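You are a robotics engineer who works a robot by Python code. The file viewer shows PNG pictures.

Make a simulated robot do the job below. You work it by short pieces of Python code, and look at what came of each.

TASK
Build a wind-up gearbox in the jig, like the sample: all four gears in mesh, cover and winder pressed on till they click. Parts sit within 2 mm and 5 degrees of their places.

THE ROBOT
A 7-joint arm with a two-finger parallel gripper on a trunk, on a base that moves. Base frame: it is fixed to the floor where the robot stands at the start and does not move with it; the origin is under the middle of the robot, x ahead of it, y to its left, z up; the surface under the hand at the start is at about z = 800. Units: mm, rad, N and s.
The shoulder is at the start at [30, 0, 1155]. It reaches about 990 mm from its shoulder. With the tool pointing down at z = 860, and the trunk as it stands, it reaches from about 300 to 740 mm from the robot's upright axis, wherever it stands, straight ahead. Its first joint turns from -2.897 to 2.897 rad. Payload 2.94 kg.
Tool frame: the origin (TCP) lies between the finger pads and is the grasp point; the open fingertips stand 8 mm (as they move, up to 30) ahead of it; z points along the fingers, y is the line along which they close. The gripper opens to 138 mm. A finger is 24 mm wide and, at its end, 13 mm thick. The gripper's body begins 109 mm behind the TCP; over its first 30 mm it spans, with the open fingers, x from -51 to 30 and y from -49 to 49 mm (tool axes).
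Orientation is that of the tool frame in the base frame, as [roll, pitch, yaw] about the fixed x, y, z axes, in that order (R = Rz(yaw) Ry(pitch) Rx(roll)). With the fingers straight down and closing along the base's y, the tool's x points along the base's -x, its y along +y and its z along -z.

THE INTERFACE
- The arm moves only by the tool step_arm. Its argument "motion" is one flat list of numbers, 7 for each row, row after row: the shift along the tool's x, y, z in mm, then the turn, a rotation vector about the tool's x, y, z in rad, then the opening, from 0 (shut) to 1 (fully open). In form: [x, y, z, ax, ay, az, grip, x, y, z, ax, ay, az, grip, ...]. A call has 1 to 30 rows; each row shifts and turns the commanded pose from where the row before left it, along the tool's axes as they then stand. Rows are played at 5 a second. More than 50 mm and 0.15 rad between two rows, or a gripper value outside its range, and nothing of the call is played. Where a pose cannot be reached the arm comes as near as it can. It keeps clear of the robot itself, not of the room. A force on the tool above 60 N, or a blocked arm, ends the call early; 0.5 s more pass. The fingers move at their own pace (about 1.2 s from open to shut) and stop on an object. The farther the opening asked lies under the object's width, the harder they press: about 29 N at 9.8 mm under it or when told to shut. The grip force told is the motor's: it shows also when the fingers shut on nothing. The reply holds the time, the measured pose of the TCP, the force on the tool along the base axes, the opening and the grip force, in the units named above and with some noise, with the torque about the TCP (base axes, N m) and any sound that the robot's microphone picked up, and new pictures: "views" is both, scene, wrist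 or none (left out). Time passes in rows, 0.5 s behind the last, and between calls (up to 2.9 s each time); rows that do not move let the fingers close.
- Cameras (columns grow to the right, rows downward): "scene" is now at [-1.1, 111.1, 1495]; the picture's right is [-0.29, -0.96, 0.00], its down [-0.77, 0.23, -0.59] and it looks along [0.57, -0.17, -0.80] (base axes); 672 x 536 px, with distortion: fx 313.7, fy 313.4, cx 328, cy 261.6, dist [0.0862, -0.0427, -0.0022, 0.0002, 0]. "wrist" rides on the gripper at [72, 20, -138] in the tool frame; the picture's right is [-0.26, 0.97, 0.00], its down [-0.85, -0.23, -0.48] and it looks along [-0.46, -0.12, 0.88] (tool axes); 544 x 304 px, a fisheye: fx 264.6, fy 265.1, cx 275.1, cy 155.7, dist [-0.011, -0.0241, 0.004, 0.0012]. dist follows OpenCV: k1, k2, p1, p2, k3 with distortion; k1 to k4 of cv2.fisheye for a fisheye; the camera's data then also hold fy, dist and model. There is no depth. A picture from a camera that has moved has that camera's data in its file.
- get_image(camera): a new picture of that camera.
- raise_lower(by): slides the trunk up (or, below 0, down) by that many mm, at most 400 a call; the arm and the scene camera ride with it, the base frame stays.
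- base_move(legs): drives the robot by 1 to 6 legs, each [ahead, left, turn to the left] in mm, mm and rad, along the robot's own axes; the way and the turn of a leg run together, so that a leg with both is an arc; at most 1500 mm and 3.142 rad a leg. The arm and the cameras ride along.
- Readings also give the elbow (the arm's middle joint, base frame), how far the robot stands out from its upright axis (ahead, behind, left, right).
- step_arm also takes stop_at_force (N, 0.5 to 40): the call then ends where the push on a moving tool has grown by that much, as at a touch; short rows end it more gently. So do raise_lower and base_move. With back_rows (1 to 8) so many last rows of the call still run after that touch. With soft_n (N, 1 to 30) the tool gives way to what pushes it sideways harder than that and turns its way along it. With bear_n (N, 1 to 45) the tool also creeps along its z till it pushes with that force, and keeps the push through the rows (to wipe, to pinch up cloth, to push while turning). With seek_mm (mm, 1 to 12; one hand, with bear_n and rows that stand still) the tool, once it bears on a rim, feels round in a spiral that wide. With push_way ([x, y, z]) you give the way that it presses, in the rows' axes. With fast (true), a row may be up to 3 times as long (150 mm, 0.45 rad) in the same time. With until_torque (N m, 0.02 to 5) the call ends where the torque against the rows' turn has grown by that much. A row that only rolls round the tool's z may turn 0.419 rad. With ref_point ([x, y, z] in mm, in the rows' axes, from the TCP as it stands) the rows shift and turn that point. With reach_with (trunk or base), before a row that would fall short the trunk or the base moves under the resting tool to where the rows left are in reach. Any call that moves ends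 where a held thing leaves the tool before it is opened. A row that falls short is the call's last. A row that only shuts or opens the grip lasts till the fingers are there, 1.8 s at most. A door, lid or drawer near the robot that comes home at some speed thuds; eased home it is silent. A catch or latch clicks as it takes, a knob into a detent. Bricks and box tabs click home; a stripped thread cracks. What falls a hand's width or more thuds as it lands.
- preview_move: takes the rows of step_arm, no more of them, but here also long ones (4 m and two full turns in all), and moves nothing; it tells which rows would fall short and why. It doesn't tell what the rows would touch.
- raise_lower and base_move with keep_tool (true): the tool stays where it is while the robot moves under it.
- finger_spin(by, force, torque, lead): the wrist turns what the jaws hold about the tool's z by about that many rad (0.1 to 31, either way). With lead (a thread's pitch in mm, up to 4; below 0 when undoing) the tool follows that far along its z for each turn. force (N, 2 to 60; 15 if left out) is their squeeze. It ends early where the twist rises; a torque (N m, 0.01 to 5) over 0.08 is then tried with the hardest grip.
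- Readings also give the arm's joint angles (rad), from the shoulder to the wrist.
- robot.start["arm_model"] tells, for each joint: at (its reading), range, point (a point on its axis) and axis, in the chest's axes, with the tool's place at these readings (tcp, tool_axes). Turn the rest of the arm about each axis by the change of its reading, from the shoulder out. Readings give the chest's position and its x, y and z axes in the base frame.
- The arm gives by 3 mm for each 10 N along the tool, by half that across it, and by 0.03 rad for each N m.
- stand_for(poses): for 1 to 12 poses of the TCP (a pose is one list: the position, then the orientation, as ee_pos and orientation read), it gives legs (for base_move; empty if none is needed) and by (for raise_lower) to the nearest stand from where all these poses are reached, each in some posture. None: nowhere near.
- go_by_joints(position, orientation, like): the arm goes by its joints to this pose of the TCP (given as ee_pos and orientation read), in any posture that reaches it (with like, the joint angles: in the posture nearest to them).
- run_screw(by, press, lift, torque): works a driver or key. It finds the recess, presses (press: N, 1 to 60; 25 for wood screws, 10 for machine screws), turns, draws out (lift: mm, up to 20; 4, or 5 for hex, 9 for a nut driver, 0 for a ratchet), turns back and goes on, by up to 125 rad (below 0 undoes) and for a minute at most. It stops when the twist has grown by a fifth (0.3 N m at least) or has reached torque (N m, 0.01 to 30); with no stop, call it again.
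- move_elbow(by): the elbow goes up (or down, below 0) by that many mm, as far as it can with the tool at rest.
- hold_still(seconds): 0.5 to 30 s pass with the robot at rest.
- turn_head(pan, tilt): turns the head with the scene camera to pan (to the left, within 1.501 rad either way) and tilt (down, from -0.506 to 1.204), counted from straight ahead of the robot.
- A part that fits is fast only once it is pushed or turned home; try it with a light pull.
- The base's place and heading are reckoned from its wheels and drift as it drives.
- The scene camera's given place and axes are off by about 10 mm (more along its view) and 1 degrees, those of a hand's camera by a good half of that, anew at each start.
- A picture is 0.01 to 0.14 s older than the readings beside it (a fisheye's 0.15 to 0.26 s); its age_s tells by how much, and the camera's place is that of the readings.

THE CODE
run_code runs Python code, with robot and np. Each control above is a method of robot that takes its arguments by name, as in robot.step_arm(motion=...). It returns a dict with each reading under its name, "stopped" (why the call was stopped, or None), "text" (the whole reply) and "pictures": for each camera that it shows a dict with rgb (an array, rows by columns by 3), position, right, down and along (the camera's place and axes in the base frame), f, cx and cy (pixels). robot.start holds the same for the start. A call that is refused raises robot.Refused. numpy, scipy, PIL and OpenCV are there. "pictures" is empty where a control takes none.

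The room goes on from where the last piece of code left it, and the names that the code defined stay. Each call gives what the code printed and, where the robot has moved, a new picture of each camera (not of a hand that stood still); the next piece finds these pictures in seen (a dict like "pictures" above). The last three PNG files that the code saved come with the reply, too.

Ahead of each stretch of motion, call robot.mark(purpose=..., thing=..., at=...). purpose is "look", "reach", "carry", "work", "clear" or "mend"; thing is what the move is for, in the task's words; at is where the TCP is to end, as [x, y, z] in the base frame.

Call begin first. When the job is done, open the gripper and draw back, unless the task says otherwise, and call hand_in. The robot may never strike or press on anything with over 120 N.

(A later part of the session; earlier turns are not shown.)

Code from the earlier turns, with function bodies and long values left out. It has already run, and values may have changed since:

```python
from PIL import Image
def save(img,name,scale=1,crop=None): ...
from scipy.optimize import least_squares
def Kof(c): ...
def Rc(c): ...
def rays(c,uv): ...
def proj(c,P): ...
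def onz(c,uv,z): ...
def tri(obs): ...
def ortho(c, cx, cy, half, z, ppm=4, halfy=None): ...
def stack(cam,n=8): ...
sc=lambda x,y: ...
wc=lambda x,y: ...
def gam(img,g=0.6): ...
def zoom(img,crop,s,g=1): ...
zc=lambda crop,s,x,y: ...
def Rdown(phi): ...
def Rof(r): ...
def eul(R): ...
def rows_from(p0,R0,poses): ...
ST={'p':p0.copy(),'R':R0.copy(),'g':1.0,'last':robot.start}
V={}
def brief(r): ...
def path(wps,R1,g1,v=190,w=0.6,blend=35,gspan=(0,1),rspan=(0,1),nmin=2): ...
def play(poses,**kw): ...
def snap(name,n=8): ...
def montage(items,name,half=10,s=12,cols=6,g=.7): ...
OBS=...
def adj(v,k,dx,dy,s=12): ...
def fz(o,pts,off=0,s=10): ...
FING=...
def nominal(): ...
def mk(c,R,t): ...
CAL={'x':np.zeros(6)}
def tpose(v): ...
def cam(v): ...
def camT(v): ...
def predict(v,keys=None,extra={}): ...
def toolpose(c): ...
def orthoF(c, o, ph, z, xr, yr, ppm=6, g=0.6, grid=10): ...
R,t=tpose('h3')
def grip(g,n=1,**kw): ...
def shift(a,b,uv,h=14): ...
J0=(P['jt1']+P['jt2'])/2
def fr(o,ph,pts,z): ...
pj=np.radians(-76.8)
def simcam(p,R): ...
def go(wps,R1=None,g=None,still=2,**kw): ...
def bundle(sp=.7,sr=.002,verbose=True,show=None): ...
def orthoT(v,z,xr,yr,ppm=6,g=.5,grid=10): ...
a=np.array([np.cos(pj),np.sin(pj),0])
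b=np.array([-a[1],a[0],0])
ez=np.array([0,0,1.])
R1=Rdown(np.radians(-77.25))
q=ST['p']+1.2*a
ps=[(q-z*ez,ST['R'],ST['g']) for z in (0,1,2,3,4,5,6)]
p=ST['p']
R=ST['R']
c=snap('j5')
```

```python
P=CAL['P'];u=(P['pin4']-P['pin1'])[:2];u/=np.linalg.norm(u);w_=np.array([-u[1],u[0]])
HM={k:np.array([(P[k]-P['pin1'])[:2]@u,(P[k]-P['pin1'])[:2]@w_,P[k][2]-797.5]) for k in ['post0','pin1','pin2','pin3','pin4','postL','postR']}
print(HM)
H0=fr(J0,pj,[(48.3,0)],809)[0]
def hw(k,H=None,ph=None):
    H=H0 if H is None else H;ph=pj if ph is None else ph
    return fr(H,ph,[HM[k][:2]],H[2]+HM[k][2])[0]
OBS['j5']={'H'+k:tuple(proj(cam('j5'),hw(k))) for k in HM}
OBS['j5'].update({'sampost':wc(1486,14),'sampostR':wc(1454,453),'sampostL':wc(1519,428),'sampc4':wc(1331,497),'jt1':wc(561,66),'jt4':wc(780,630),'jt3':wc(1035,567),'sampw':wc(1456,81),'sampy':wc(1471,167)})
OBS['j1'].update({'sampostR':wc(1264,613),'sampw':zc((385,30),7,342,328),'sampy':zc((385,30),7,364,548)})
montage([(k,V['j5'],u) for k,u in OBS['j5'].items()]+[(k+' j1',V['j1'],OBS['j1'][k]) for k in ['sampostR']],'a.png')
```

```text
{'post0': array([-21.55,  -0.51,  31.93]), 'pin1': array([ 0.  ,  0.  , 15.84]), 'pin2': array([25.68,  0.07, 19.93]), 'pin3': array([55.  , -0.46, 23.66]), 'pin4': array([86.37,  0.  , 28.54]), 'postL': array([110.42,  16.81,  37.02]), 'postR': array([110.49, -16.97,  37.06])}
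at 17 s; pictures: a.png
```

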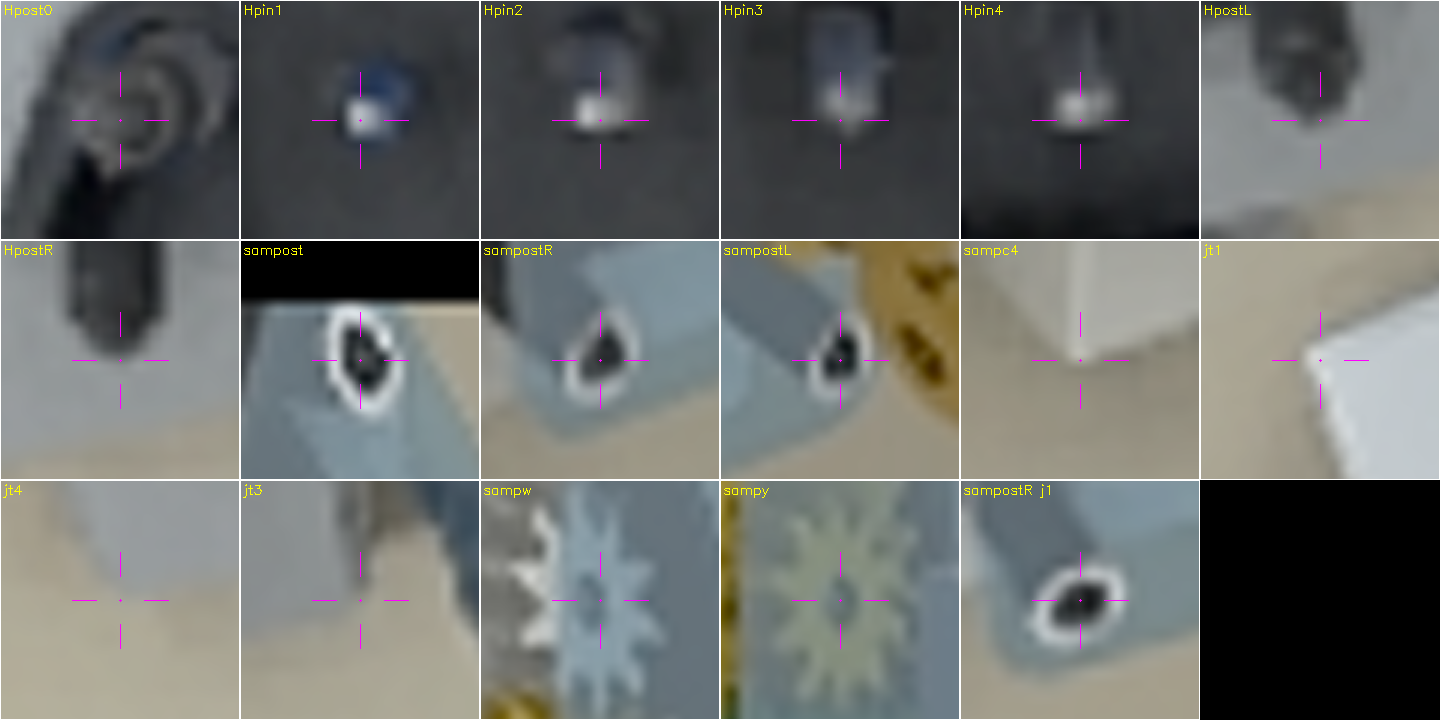

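```python
for k,d in {'Hpost0':(4,0),'Hpin1':(8,-3),'Hpin2':(0,-6),'Hpin3':(8,-4),'Hpin4':(4,-8),'HpostL':(-6,-8),'HpostR':(-2,-14),'sampost':(2,0),'sampostR':(2,-2),'sampc4':(0,0),'sampw':(-8,2),'sampy':(2,2)}.items(): adj('j5',k,*d)
OBS['j5'].pop('jt1');OBS['j5'].pop('jt4')
robot.mark(purpose='reach',thing='white gear',at=[356,-97,835])
go([(440,-225,892),(357,-100,870)],Rdown(np.radians(-60)),0.25,v=190,blend=80)
c=snap('w1');save(c['rgb'],'a.png',3)
predict('w1',['white','red','green','jigscrew','jb1','sampscrew','sampc1'])
montage([(k,V['w1'],u) for k,u in OBS['w1'].items()],'b.png')
Image.fromarray(zoom(c['rgb'],(225,70,345,190),9,.9)).save('c.png')
```

```text
t 20.1 pos [356.8, -100.5, 870.0] ori [3.14, 0.001, 2.096] F [0.8, 0.1, -0.4] M [0.0, 0.02, -0.04] w 34.9 gf 0.1 stopped None
  | mean force: [-0.02, -0.06, -0.46] | joints allow a turn about the tool's z of: [3.316, -4.887]
  err [-0.2 -0.5  0. ] rot mrad [-0.07 -1.88  1.61]
w1 cam in tool [  71.28   19.18 -138.24] along [-457.85 -125.65  880.16]
at 20 s; pictures: scene, wrist, a.png, b.png, c.png
```

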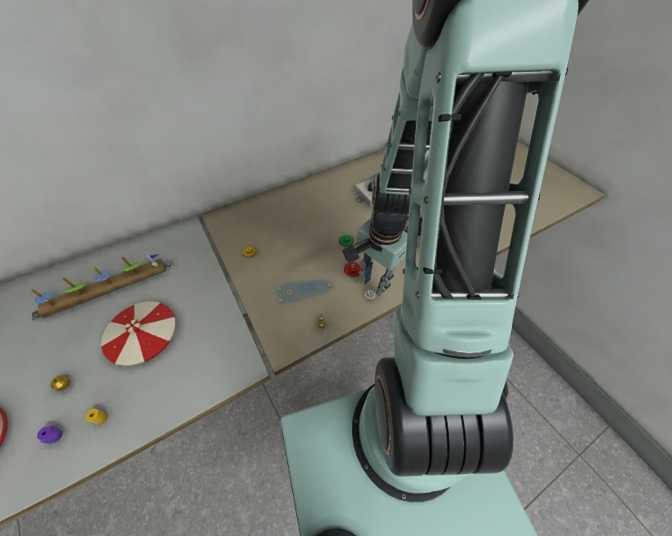

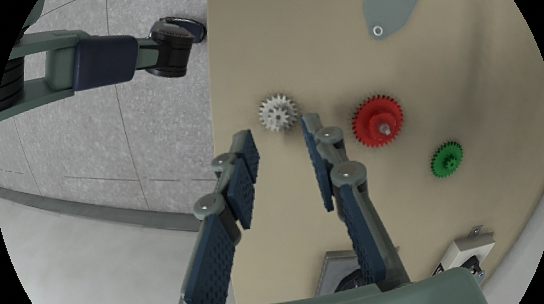

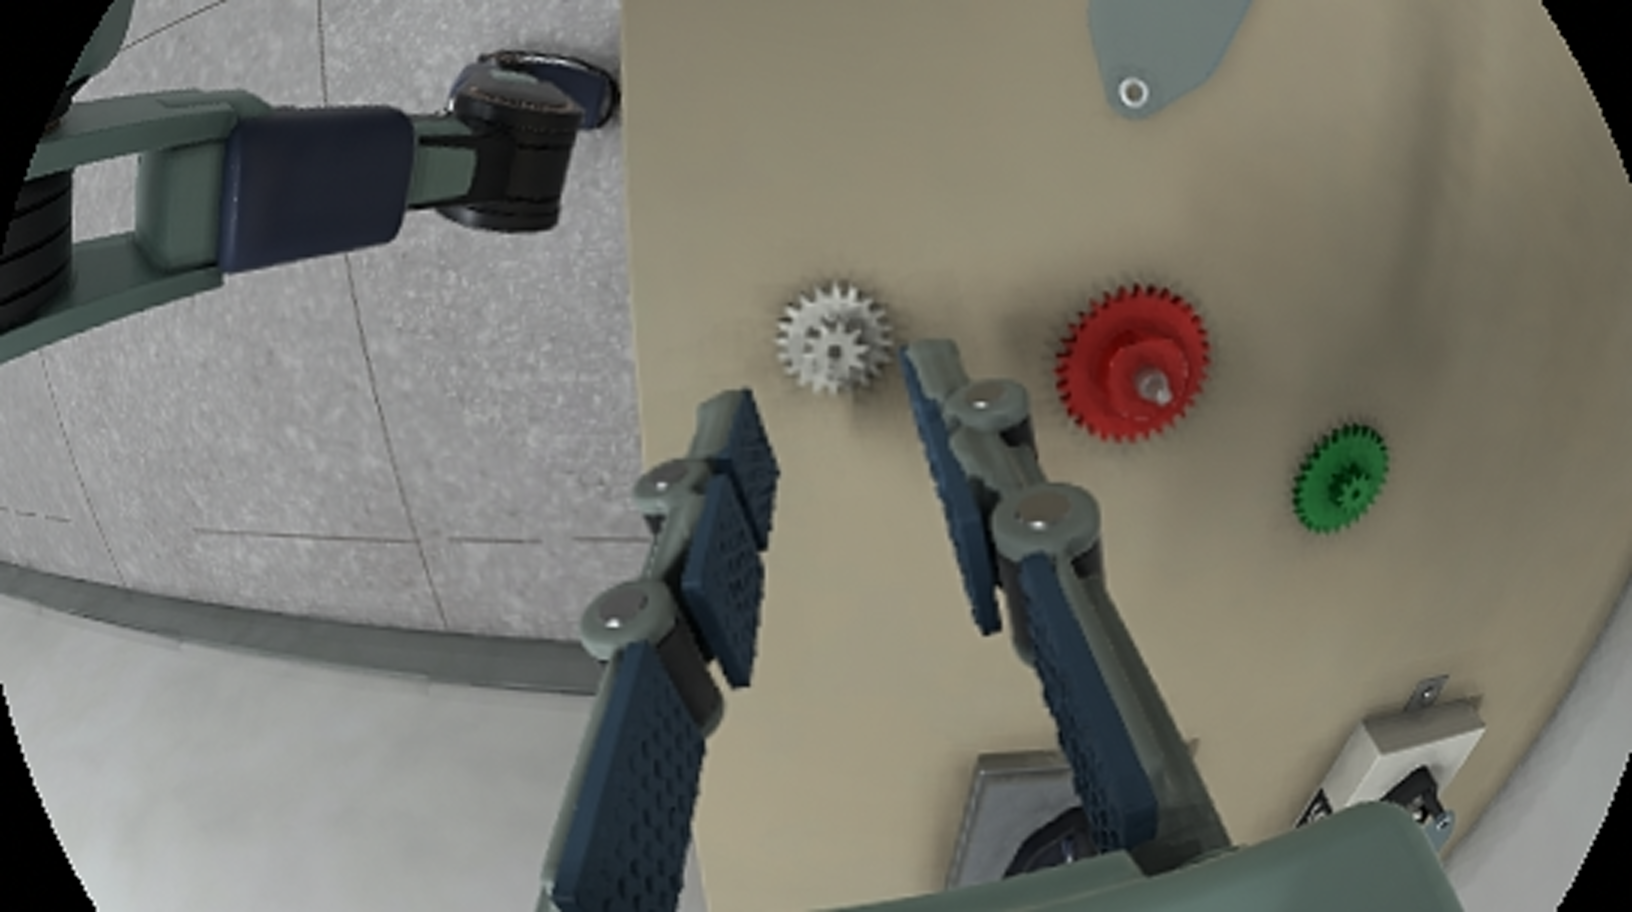

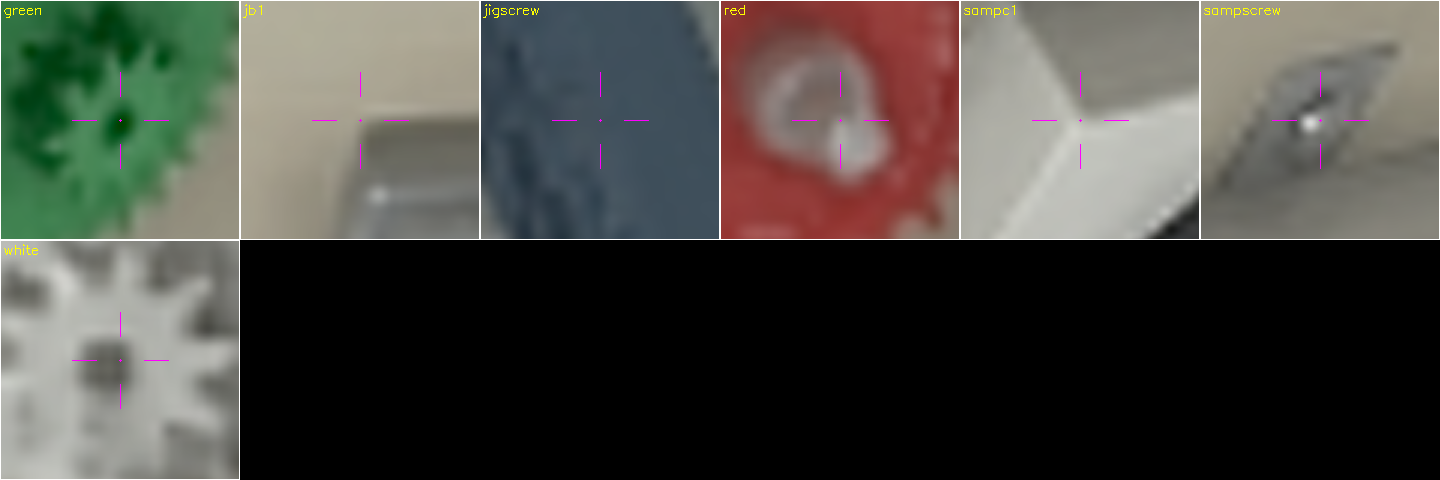

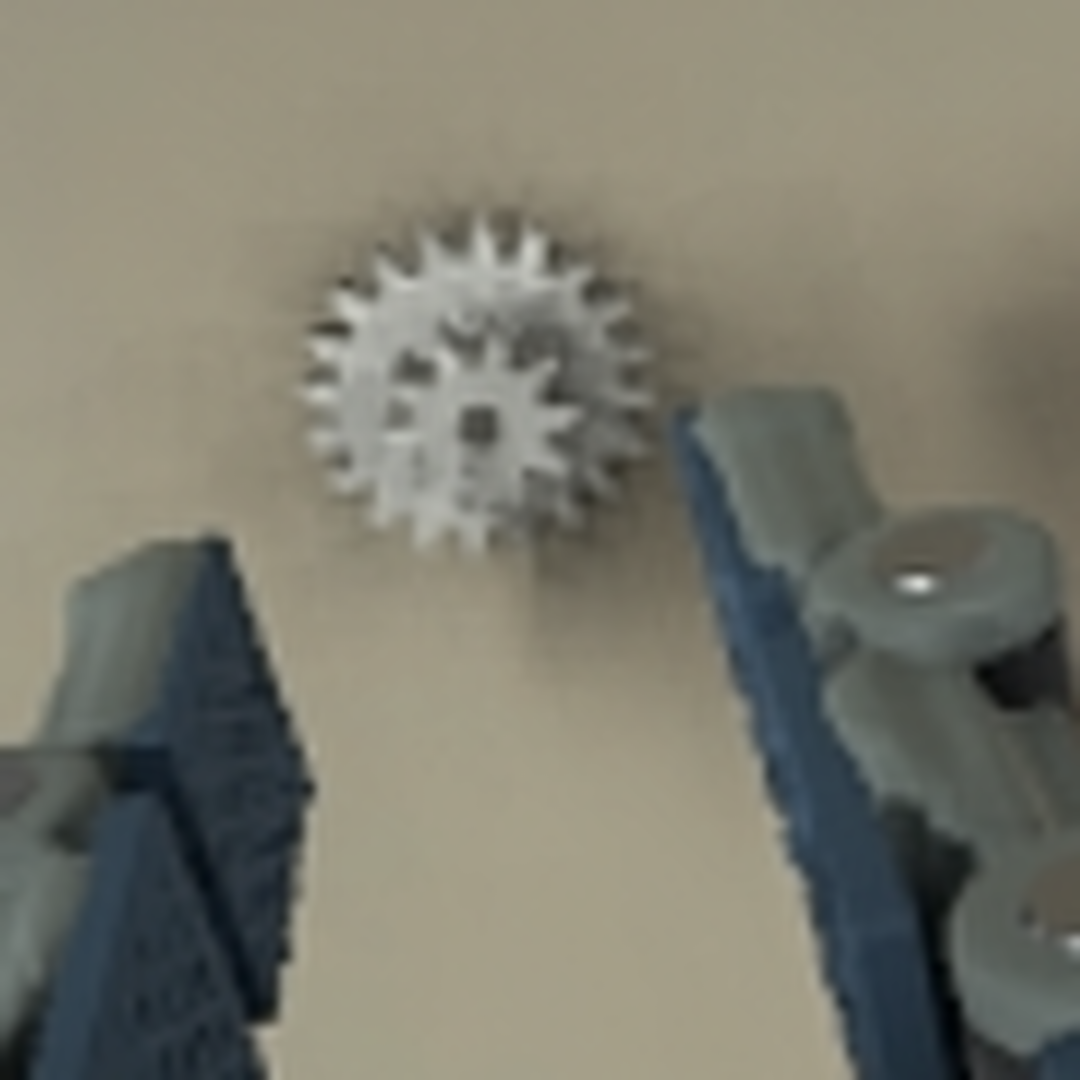

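```python
for k in ['jigscrew','red']: OBS['w1'].pop(k)
for k,d in {'green':(0,4),'jb1':(4,2),'sampc1':(0,2),'sampscrew':(-4,-2),'white':(-14,6)}.items(): adj('w1',k,*d)
OBS['w1']['cov1']=wc(1133,92)
FING['w1']=fz((225,70),[(228,540),(315,790),(165,750),(275,1022),(675,415)],0,9)+[None]*3
bundle(show=['white','green','cov','jb','jt','samp'])
from scipy.ndimage import map_coordinates
def ring(c,C,r,n=360,ch=None):
    th=np.arange(n)*2*np.pi/n;Q=np.stack([C[0]+r*np.cos(th),C[1]+r*np.sin(th),np.full(n,C[2])],1);uv=proj(c,Q)
    if 'f_' not in c or c.get('ch_')!=ch:
        f=c['rgb'].astype(float);c['f_']=f.mean(2) if ch is None else f@np.array(ch,float);c['ch_']=ch
    return th,map_coordinates(c['f_'],[uv[:,1],uv[:,0]],order=1,mode='nearest')
def spec(c,C,r,ch=None,Ns=range(6,45),sector=None):
    th,I=ring(c,C,r,ch=ch);m=np.ones_like(th)
    if sector is not None: m=(np.cos(th-sector[0])>np.cos(sector[1]))*1.
    I=I-(I*m).sum()/m.sum();z=np.array([(I*m*np.exp(1j*N*th)).sum()/m.sum() for N in Ns]);i=np.argsort(-abs(z))[:3]
    return [(list(Ns)[j],round(abs(z[j]),1),round(np.degrees(np.angle(z[j]))/list(Ns)[j],1)) for j in i]
c=cam('w1');Cw=CAL['P']['white']
for r in (6.5,7.5,8.5): print('pinion',r,spec(c,Cw,r))
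for dz in (-7,-8,-9):
  for r in (14.5,15.5,16.5): print('wheel',dz,r,spec(c,Cw+[0,0,dz],r))
Image.fromarray(np.hstack([orthoF(c,Cw,0,Cw[2]+dz,(-25,25),(-25,25),12,1,5) for dz in (0,-8)])).save('a.png')
```

```text
0 dv [ 0.37 -0.05  0.37  0.12 -1.91  0.06] rms 0.32 {'jb1': [0.6, -0.7]}
h1 dv [-0.88 -0.8   0.94 -1.95  3.13  2.06] rms 0.25 {}
h2 dv [-0.16 -0.06  0.33  0.62  1.51  0.49] rms 0.27 {}
h3 dv [-0.16 -0.43  1.05 -0.85 -0.34 -0.93] rms 0.2 {}
h4 dv [-0.14  0.08 -0.18 -0.06 -0.89 -0.96] rms 0.13 {}
j1 dv [-0.1  -0.23 -0.82 -0.81  0.37  1.92] rms 0.18 {}
j2 dv [-0.06 -0.15 -0.1  -0.18  0.2   0.03] rms 0.02 {}
j5 dv [ 0.16  0.23  0.21  0.25 -0.29  0.17] rms 0.06 {}
w1 dv [-0.03  0.34  0.02 -0.07 -0.38 -0.58] rms 0.1 {}
finger 0 w 138.1 ztip 8.0 rms 0.6
finger h1 w 103.3 ztip 21.05 rms 0.84
finger h2 w 76.2 ztip 26.72 rms 0.99
finger h3 w 64.4 ztip 27.71 rms 1.22
finger w1 w 34.9 ztip 28.36 rms 0.75
mount [  4.83  -1.54  -0.81  -3.24 -13.11   7.81] sd [0.55 0.37 0.86 1.94 2.13 1.51] pad [11.41 33.44  0.71]
  cov1 [414.48  -5.79 801.36] sd [0.55 0.57 1.21]
  green [546.7  -96.09 809.78] sd [0.47 0.59 1.06]
  jb1 [ 458.79 -253.81  797.6 ] sd [0.54 0.82 1.13]
  jt1 [ 462.81 -255.04  813.68] sd [0.57 0.62 1.22]
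  jt2 [ 548.76 -234.9   812.04] sd [0.55 0.98 1.17]
  jt4 [ 506.23 -443.59  811.14] sd [0.66 1.82 1.88]
  sampc1 [ 657.22 -212.04  822.98] sd [0.57 0.68 1.21]
  sampc2 [ 743.81 -191.07  822.54] sd [0.67 0.78 1.21]
  sampost [ 706.21 -226.56  860.18] sd [0.69 0.69 1.17]
  sampostR [ 719.72 -358.61  859.75] sd [1.85 1.56 2.13]
  sampscrew [ 697.96 -189.89  799.91] sd [0.61 0.73 1.19]
  sampw [ 710.59 -247.88  841.13] sd [1.67 0.74 2.27]
  sampy [ 716.67 -272.45  845.52] sd [1.72 0.84 2.2 ]
  white [355.89 -97.08 810.07] sd [0.54 0.69 1.54]
pinion 6.5 [(10, np.float64(10.6), np.float64(-13.7)), (9, np.float64(8.0), np.float64(14.4)), (8, np.float64(3.6), np.float64(-12.9))]
pinion 7.5 [(10, np.float64(11.0), np.float64(-13.3)), (9, np.float64(9.9), np.float64(15.4)), (8, np.float64(3.8), np.float64(-11.8))]
pinion 8.5 [(9, np.float64(7.1), np.float64(17.1)), (10, np.float64(6.0), np.float64(-11.7)), (12, np.float64(3.8), np.float64(-11.0))]
wheel -7 14.5 [(20, np.float64(14.9), np.float64(-4.6)), (21, np.float64(5.3), np.float64(1.7)), (6, np.float64(2.3), np.float64(26.6))]
wheel -7 15.5 [(20, np.float64(11.5), np.float64(-4.5)), (21, np.float64(4.6), np.float64(1.8)), (19, np.float64(3.1), np.float64(8.5))]
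wheel -7 16.5 [(20, np.float64(4.2), np.float64(-4.3)), (19, np.float64(2.5), np.float64(9.2)), (21, np.float64(2.2), np.float64(2.3))]
wheel -8 14.5 [(20, np.float64(15.0), np.float64(-4.4)), (19, np.float64(5.4), np.float64(8.3)), (6, np.float64(2.4), np.float64(26.5))]
wheel -8 15.5 [(20, np.float64(11.3), np.float64(-4.4)), (19, np.float64(4.3), np.float64(8.7)), (6, np.float64(2.5), np.float64(29.8))]
wheel -8 16.5 [(20, np.float64(3.9), np.float64(-4.3)), (19, np.float64(1.8), np.float64(9.4)), (18, np.float64(1.5), np.float64(4.1))]
wheel -9 14.5 [(20, np.float64(12.7), np.float64(-4.3)), (19, np.float64(8.3), np.float64(8.7)), (18, np.float64(3.8), np.float64(1.9))]
wheel -9 15.5 [(20, np.float64(9.8), np.float64(-4.3)), (19, np.float64(5.3), np.float64(8.8)), (21, np.float64(4.0), np.float64(8.3))]
wheel -9 16.5 [(20, np.float64(3.4), np.float64(-4.2)), (21, np.float64(2.4), np.float64(7.9)), (24, np.float64(1.2), np.float64(-2.0))]
at 20 s; pictures: a.png
```

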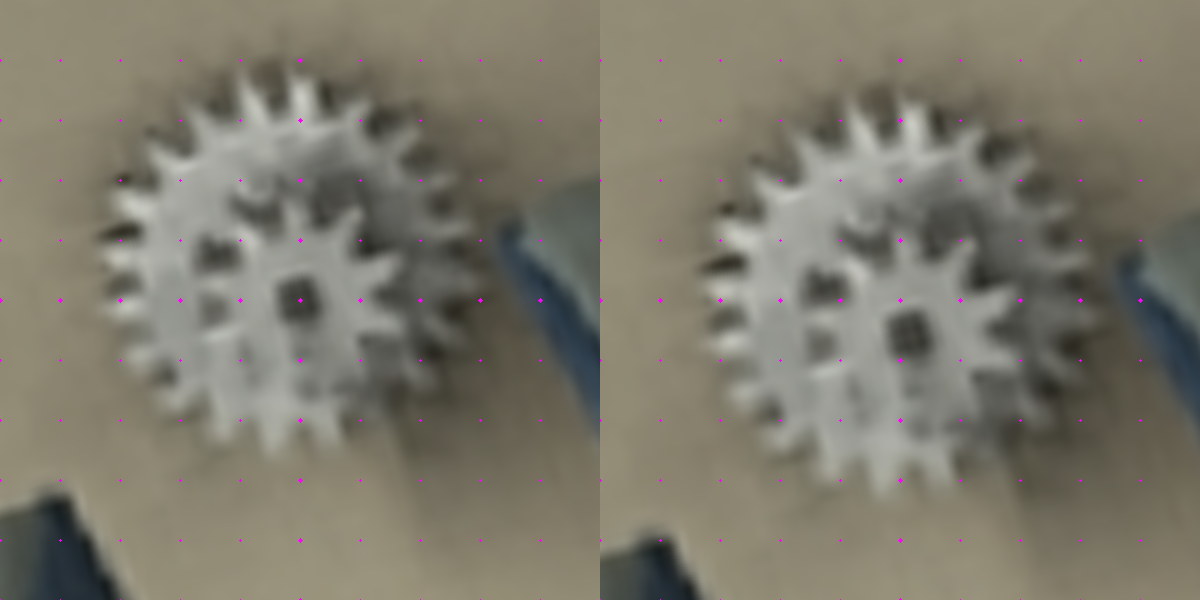

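```python
def cur(v):
    R,t=tpose(v);return t
def goto_fix(v,target,R1,**kw):
    # shift by what is missing between the pose seen in view v and the target
    return go([ST['p']+np.array(target)-cur(v)],R1,**kw)
print(cur('w1'))
goto_fix('w1',(Cw[0],Cw[1],834.3),Rdown(np.radians(-50)),g=0.19,v=60,still=1)
c=snap('w2');Image.fromarray(zoom(c['rgb'],(225,90,345,200),9,.9)).save('c.png')
R,t=tpose('w2');print('expected in tool',R.T@(Cw-t),proj(cam('w2'),Cw))
montage([('w',c,proj(cam('w2'),Cw))],'a.png',cols=1,half=20)
```

```text
[ 356.73 -100.31  869.92]
Traceback (most recent call last):
  File "code29", line 8, in <module>
    goto_fix('w1',(Cw[0],Cw[1],834.3),Rdown(np.radians(-50)),g=0.19,v=60,still=1)
    ~~~~~~~~^^^^^^^^^^^^^^^^^^^^^^^^^^^^^^^^^^^^^^^^^^^^^^^^^^^^^^^^^^^^^^^^^^^^^
TypeError: goto_fix() got multiple values for argument 'v'
at 20 s; pictures: none, as the robot has not moved
```

```python
def goto_fix(view,target,R1,**kw): return go([ST['p']+np.array(target)-cur(view)],R1,**kw)
goto_fix('w1',(Cw[0],Cw[1],834.3),Rdown(np.radians(-50)),g=0.19,v=60,still=1)
c=snap('w2');Image.fromarray(zoom(c['rgb'],(225,90,345,200),9,.9)).save('c.png')
R,t=tpose('w2');print('expected in tool',R.T@(Cw-t),proj(cam('w2'),Cw))
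montage([('w',c,proj(cam('w2'),Cw))],'a.png',cols=1,half=20)
```

```text
t 21.6 pos [355.3, -98.0, 833.9] ori [3.139, 0.004, 2.271] F [0.4, 0.2, 2.0] M [-0.03, 0.05, 0.01] w 26.2 gf 0.0 stopped None
  | joints allow a turn about the tool's z of: [3.491, -4.712]
  err [-0.86 -1.23 -0.48] rot mrad [-1.39 -4.56  2.08]
w2 cam in tool [  71.25   20.06 -138.23] along [-459.96 -124.22  879.23]
expected in tool [ 0.71  0.53 23.8 ] [279.26 138.96]
at 22 s; pictures: scene, wrist, c.png, a.png
```

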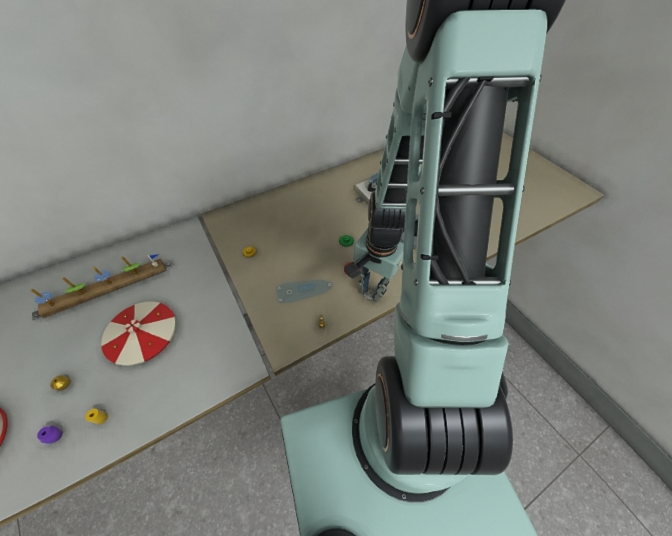

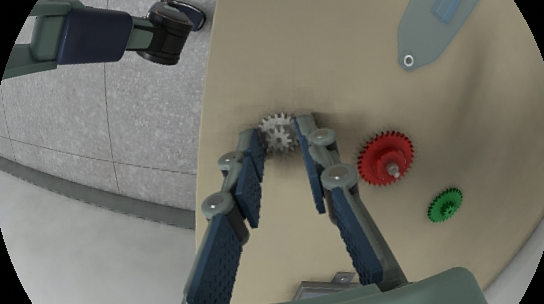

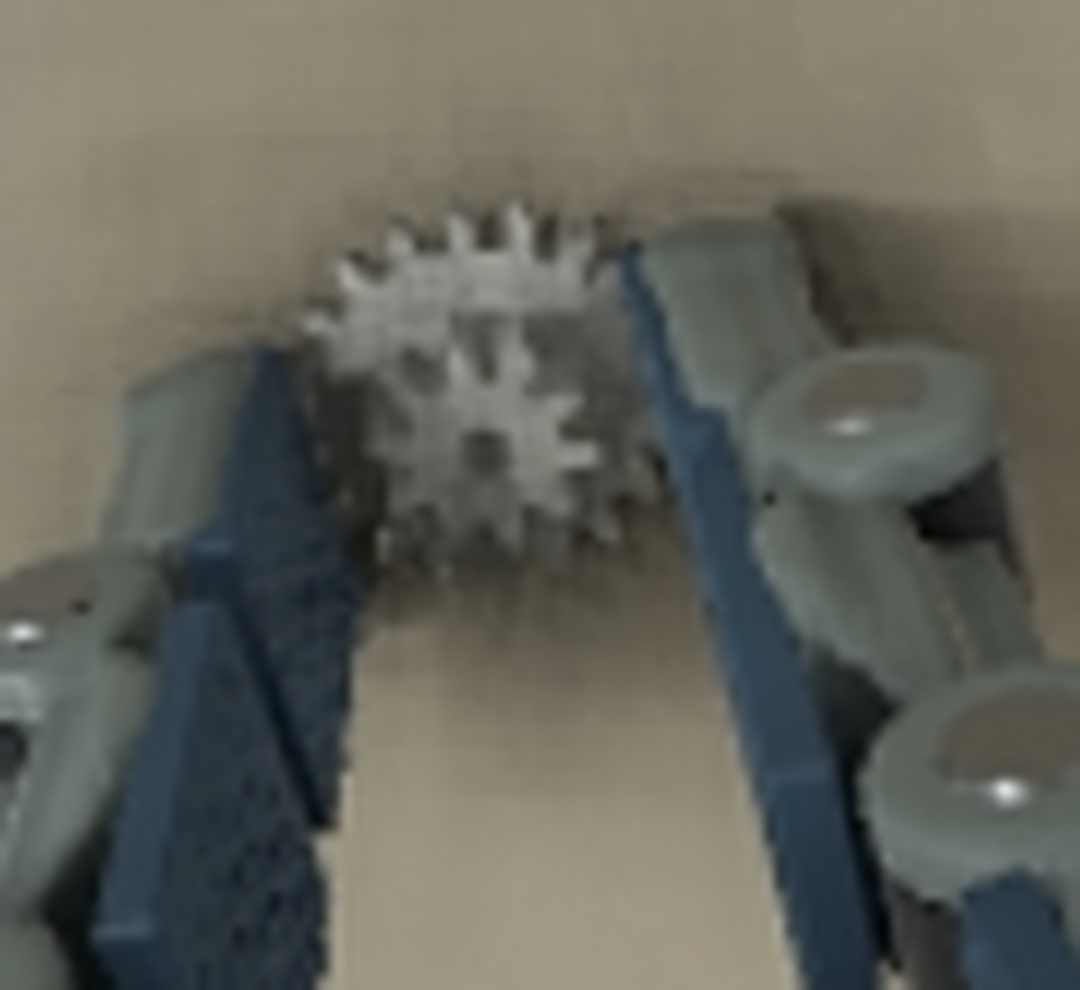

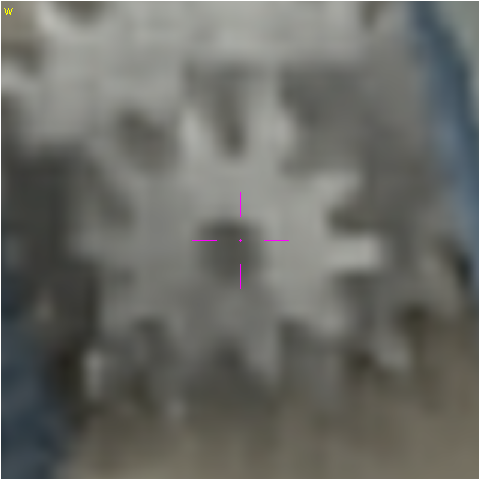

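```python
play([(ST['p']+[0,0,.4],ST['R'],0.03)]*3)
c=snap('w3');Image.fromarray(zoom(c['rgb'],(225,90,345,200),9,.9)).save('c.png')
```

```text
t 23.0 pos [355.2, -98.0, 834.0] ori [3.141, 0.004, 2.271] F [-0.8, -0.2, 0.2] M [-0.01, -0.01, 0.0] w 16.8 gf 28.9 stopped None
  | mean force: [-0.27, 0.35, -0.06] | joints allow a turn about the tool's z of: [3.491, -4.712]
  err [-0.96 -1.23 -0.78] rot mrad [-2.68 -3.03  2.07]
w3 cam in tool [  71.26   19.92 -138.27] along [-459.84 -122.76  879.47]
at 23 s; pictures: scene, wrist, c.png
```

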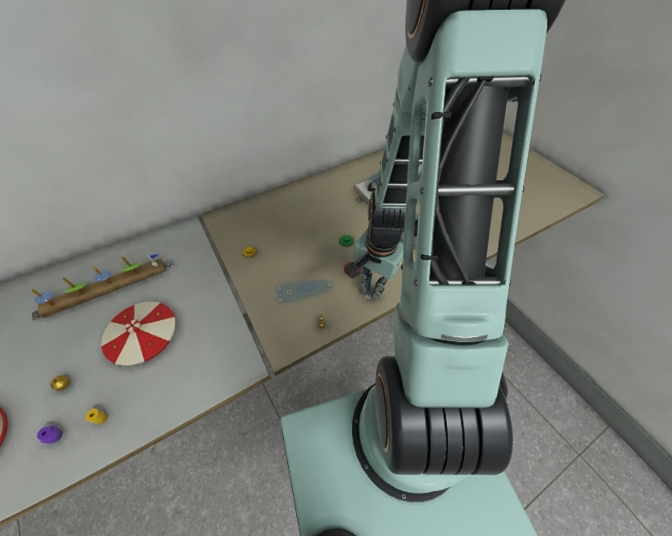

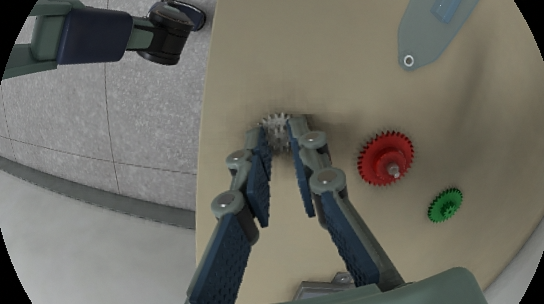

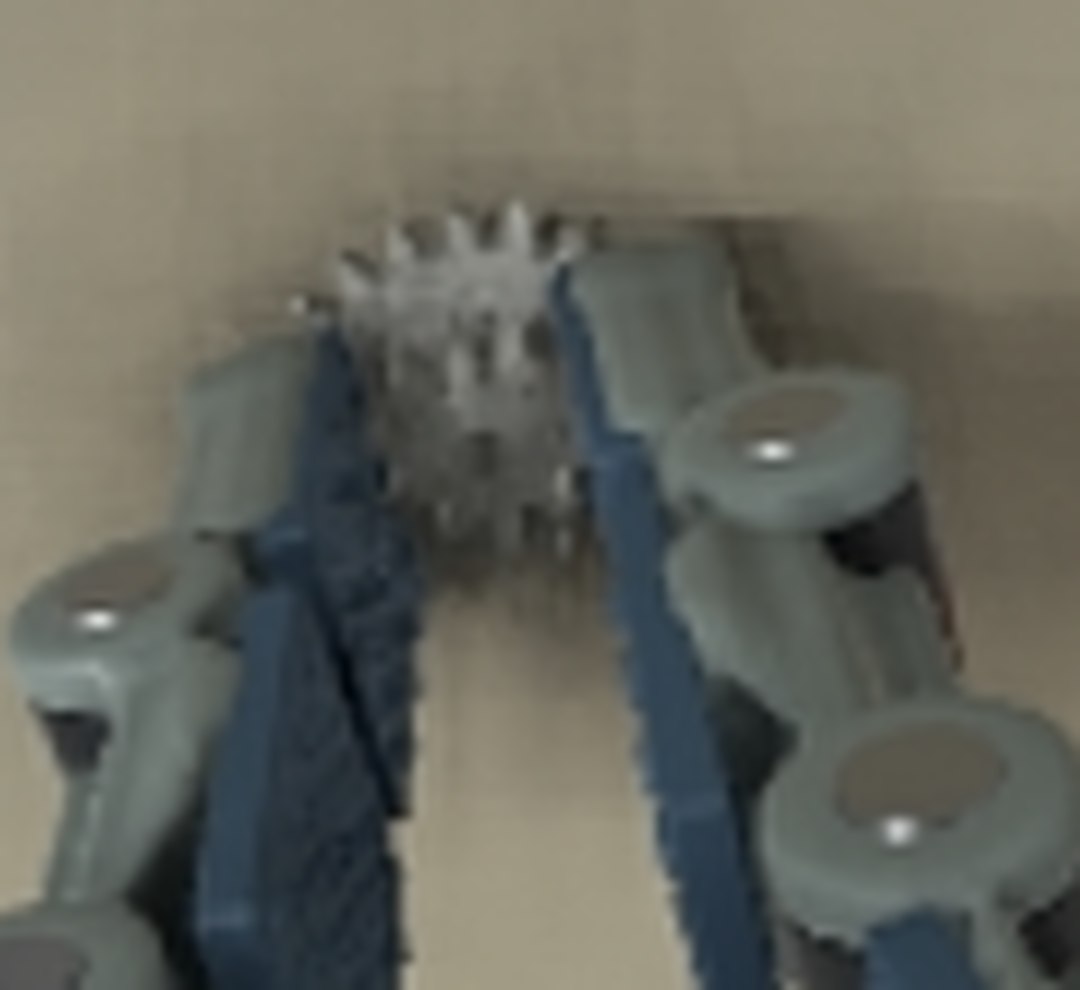

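```python
c=cam('j5')
def fitH(views,x0=None,free_z=True):
    def res(x):
        o=[]
        for v in views:
            for k in HM:
                if 'H'+k in OBS[v]: o.append(proj(cam(v),hw(k,x[:3],x[3]))-OBS[v]['H'+k])
        return np.ravel(o)
    s=least_squares(res,np.r_[H0,pj]);print('H',s.x[:3],np.degrees(s.x[3]),'res',s.fun);return s.x[:3],s.x[3]
HM['post0']=np.array([-21.6,0,35.]);HM['pin2'][1]=0;HM['pin3'][1]=0
H1,ph1=fitH(['j5'])
robot.mark(purpose='carry',thing='white gear to the first axle',at=[float(H1[0]),float(H1[1]),849])
p=ST['p']
go([(p[0],p[1],890),(H1[0]-30,H1[1]+40,905),(H1[0],H1[1]+1,903)],Rdown(ph1),v=170,rspan=(.1,1),blend=50)
c=snap('w4');save(c['rgb'],'a.png',3)
Image.fromarray(zoom(c['rgb'],(225,50,345,200),8,.6)).save('c.png')
```

```text
H [ 516.9  -292.63  808.04] -76.86508655888254 res [ 0.37 -0.03 -0.39  0.11  0.07  0.18 -0.07 -0.36 -0.4  -0.04  0.26 -0.12  0.12  0.31]
t 26.0 pos [515.8, -292.0, 901.8] ori [3.137, 0.0, 1.803] F [-0.5, -0.6, -0.4] M [-0.01, 0.01, -0.01] w 16.8 gf 28.4 stopped None
  | mean force: [-0.39, 0.1, 0.23] | joints allow a turn about the tool's z of: [2.793, -4.363]
  err [-1.1  -0.37 -1.2 ] rot mrad [ 1.05 -4.47  2.96]
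w4 cam in tool [  73.58   20.61 -138.71] along [-462.49 -124.5   877.84]
at 26 s; pictures: scene, wrist, a.png, c.png
```

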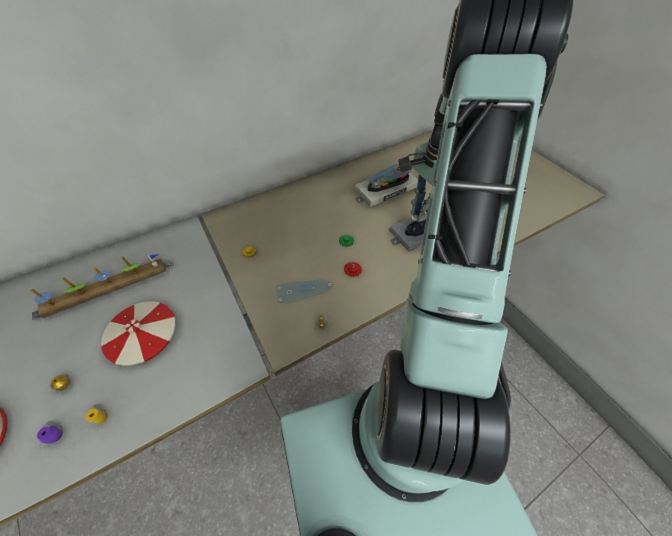

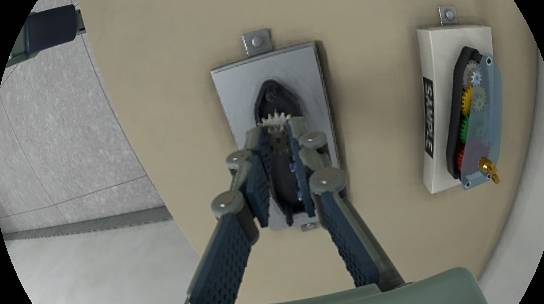

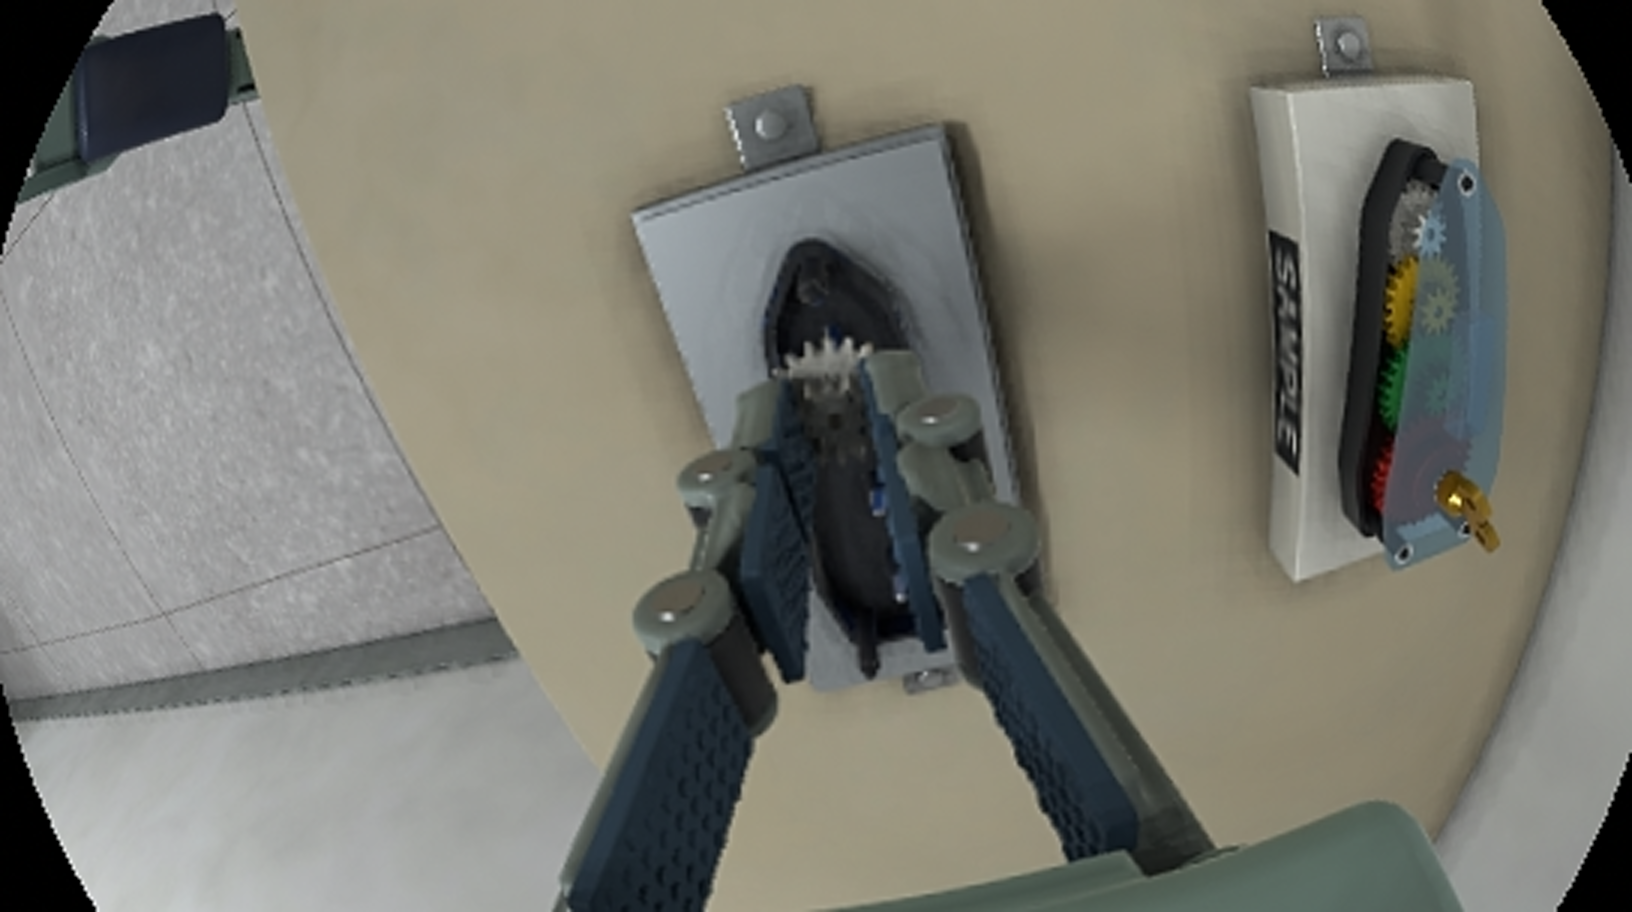

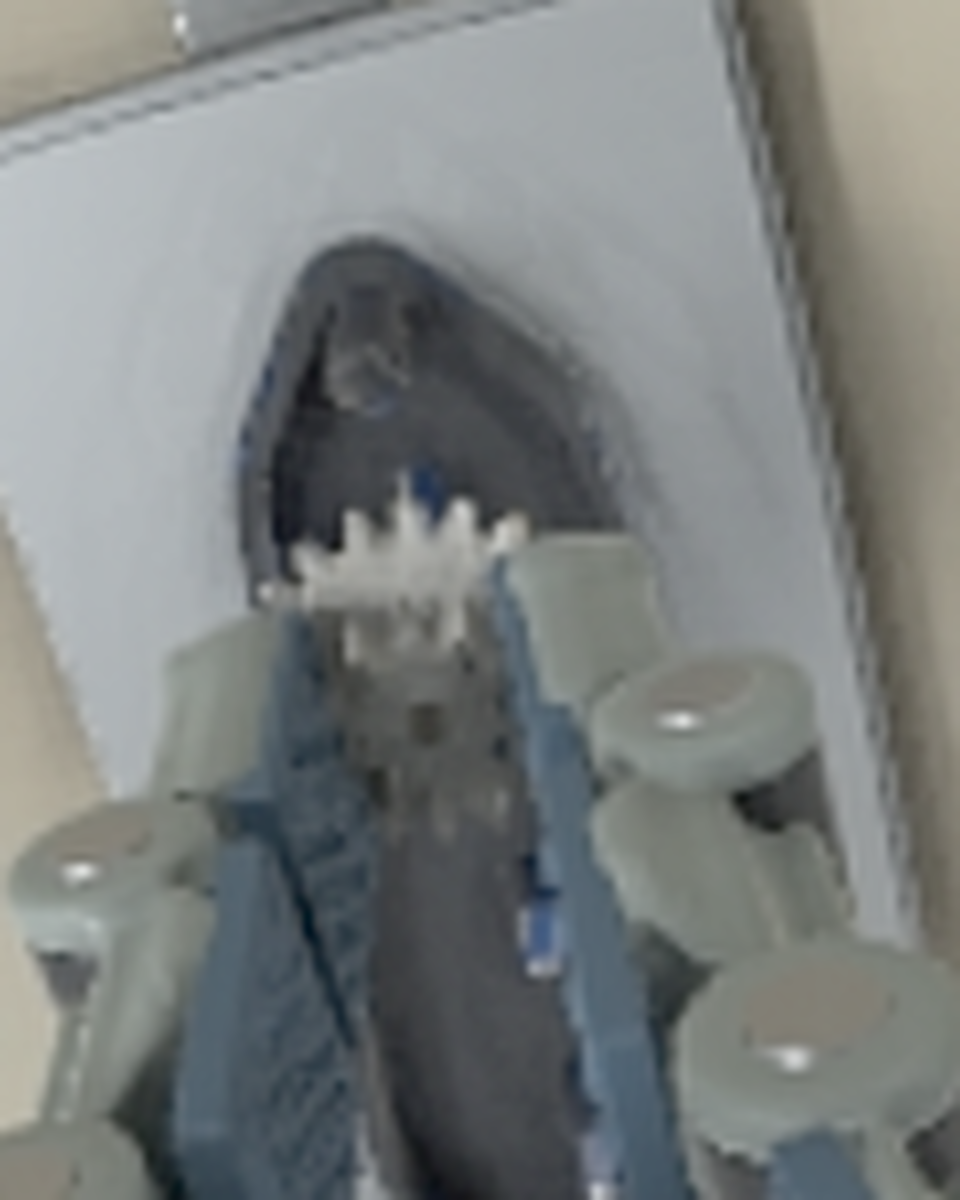

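```python
predict('w4',['jigscrew','jt1','jt2','sampc1','sampc2','sampost','sampostR','sampscrew','sampw','sampy'])
OBS['w4'].update({'H'+k:tuple(proj(cam('w4'),hw(k,H1,ph1))) for k in ['post0','pin3','pin4','postR']})
OBS['w4']['sampc4']=wc(1297,580)
hole=zc((225,50),8,424,722)
montage([(k,V['w4'],u) for k,u in OBS['w4'].items()]+[('hole',V['w4'],hole)],'a.png')
```

```text
at 26 s; pictures: a.png
```

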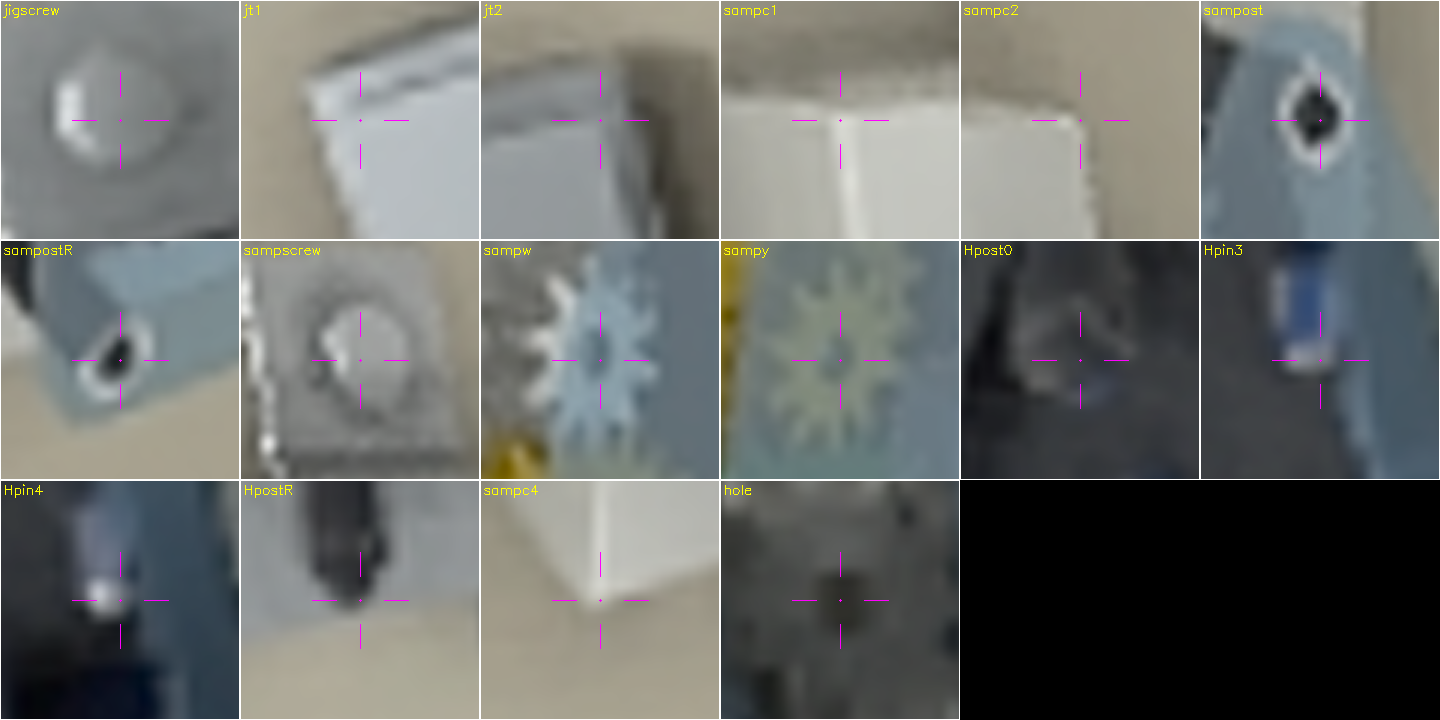

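```python
for k,d in {'jigscrew':(-3,-10),'jt1':(-20,-6),'jt2':(-2,-2),'sampc1':(0,-4),'sampc2':(-2,-2),'sampost':(-5,-3),'sampostR':(-5,-2),'sampscrew':(2,-4),'sampw':(-3,-8),'sampy':(-2,-4),'Hpost0':(-8,-4),'Hpin3':(-10,-2),'Hpin4':(-12,-4),'HpostR':(-8,-4),'sampc4':(-2,2)}.items(): adj('w4',k,*d)
OBS['j2']={};OBS['w4'].pop('jt1')
OBS['w3']={'cov1':wc(408.5*3+1,60.5*3+1)}
OBS.pop('w3');OBS.pop('j2')
bundle(show=['H','white'])
H1,ph1=fitH(['j5','w4'])
def intool(v,uv,z):
    c=camT(v);d=rays(c,uv)[0];return c['position']+d*(z-c['position'][2])/d[2]
for z in (22.5,23.8): print('hole in tool',intool('w4',hole,z))
R,t=tpose('w4');print('pin1 in tool',R.T@(hw('pin1',H1,ph1)-t),'tcp',t,'tilt',R[:,2]*1000)
```

```text
0 dv [ 0.39 -0.05  0.36  0.1  -1.94  0.04] rms 0.33 {'jb1': [0.6, -0.7]}
h1 dv [-0.86 -0.78  0.93 -1.78  3.31  2.04] rms 0.25 {}
h2 dv [-0.15  0.    0.33  0.6   1.56  0.48] rms 0.27 {}
h3 dv [-0.15 -0.36  1.06 -0.87 -0.29 -0.94] rms 0.2 {}
h4 dv [-0.14  0.11 -0.18 -0.08 -0.87 -1.02] rms 0.12 {}
j1 dv [-0.09 -0.1  -0.93 -0.65  0.41  1.56] rms 0.16 {}
j5 dv [-0.18  0.23  0.26  0.02 -0.08 -0.35] rms 0.09 {}
w1 dv [-0.01  0.37  0.01 -0.03 -0.43 -0.51] rms 0.1 {}
w4 dv [ 0.22 -0.39 -0.06 -0.14 -0.16  0.93] rms 0.1 {}
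finger 0 w 138.1 ztip 8.0 rms 0.6
finger h1 w 103.3 ztip 21.05 rms 0.84
finger h2 w 76.2 ztip 26.71 rms 0.99
finger h3 w 64.4 ztip 27.7 rms 1.22
finger w1 w 34.9 ztip 28.35 rms 0.75
mount [  4.82  -1.59  -0.8   -3.46 -13.11   7.66] sd [0.55 0.38 0.86 1.98 2.17 1.52] pad [11.41 33.44  0.7 ]
  Hpin3 [ 529.05 -347.14  830.37] sd [0.49 1.93 3.51]
  Hpin4 [ 536.4  -378.46  834.08] sd [0.59 2.9  4.15]
  Hpost0 [ 511.58 -271.54  843.67] sd [0.46 0.76 2.5 ]
  HpostR [ 525.07 -403.15  845.89] sd [0.53 3.96 4.56]
  white [355.93 -97.07 810.01] sd [0.54 0.69 1.55]
H [ 516.56 -292.69  807.94] -76.90221549056946 res [ 0.39  0.03 -0.4   0.14  0.06  0.19 -0.1  -0.37 -0.45 -0.07  0.19 -0.16  0.07  0.26 -0.05 -0.07  0.12 -0.11  0.27  0.1  -0.08  0.12]
hole in tool [ 1.   -0.61 22.5 ]
hole in tool [ 0.39 -0.76 23.8 ]
pin1 in tool [-1.   -0.65 78.27] tcp [ 516.54 -291.58  902.05] tilt [   5.45    0.12 -999.99]
at 26 s; pictures: none, as the robot has not moved
```

```python
def miss(v,htool,Pw):
    R,t=tpose(v);d=np.array(Pw)-(t+R@np.array(htool));print('missing (world)',d,'along/left',d@a,d@b);return d
hb=np.array([.5,-.7,36]);d=miss('w4',hb,hw('pin1',H1,ph1))
p=ST['p'];q=p+[d[0],d[1],0]
go([q-8*ez,q+(d[2]+3)*ez],v=60,blend=6)
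c=snap('w5')
def look(v,keys,hk,H,ph,extra=[]):
    predict(v,keys);OBS[v].update({'H'+k:tuple(proj(cam(v),hw(k,H,ph))) for k in hk})
    montage([(k,V[v],u) for k,u in OBS[v].items()]+[(n,V[v],u) for n,u in extra],'a.png')
look('w5',['jigscrew','jt2','sampc1','sampc2','sampost','sampostR','sampscrew','sampc4'],['post0','pin3','pin4','postR'],H1,ph1,[('hole',hole)])
Image.fromarray(zoom(c['rgb'],(225,60,345,210),7,.6)).save('c.png')
```

```text
missing (world) [  0.62  -1.44 -42.27] along/left 1.5483434014017772 0.27550962763642894
t 27.5 pos [517.2, -293.1, 862.7] ori [3.137, 0.0, 1.803] F [-0.9, -0.1, 0.0] M [0.0, 0.04, -0.02] w 16.8 gf 29.3 stopped None
  | mean force: [-0.01, 0.01, -0.01] | joints allow a turn about the tool's z of: [2.793, -4.363]
  err [-0.32 -0.03 -1.03] rot mrad [ 1.05 -4.47  2.96]
w5 cam in tool [  72.2    21.21 -139.2 ] along [-459.38 -123.77  879.54]
at 28 s; pictures: scene, wrist, a.png, c.png
```

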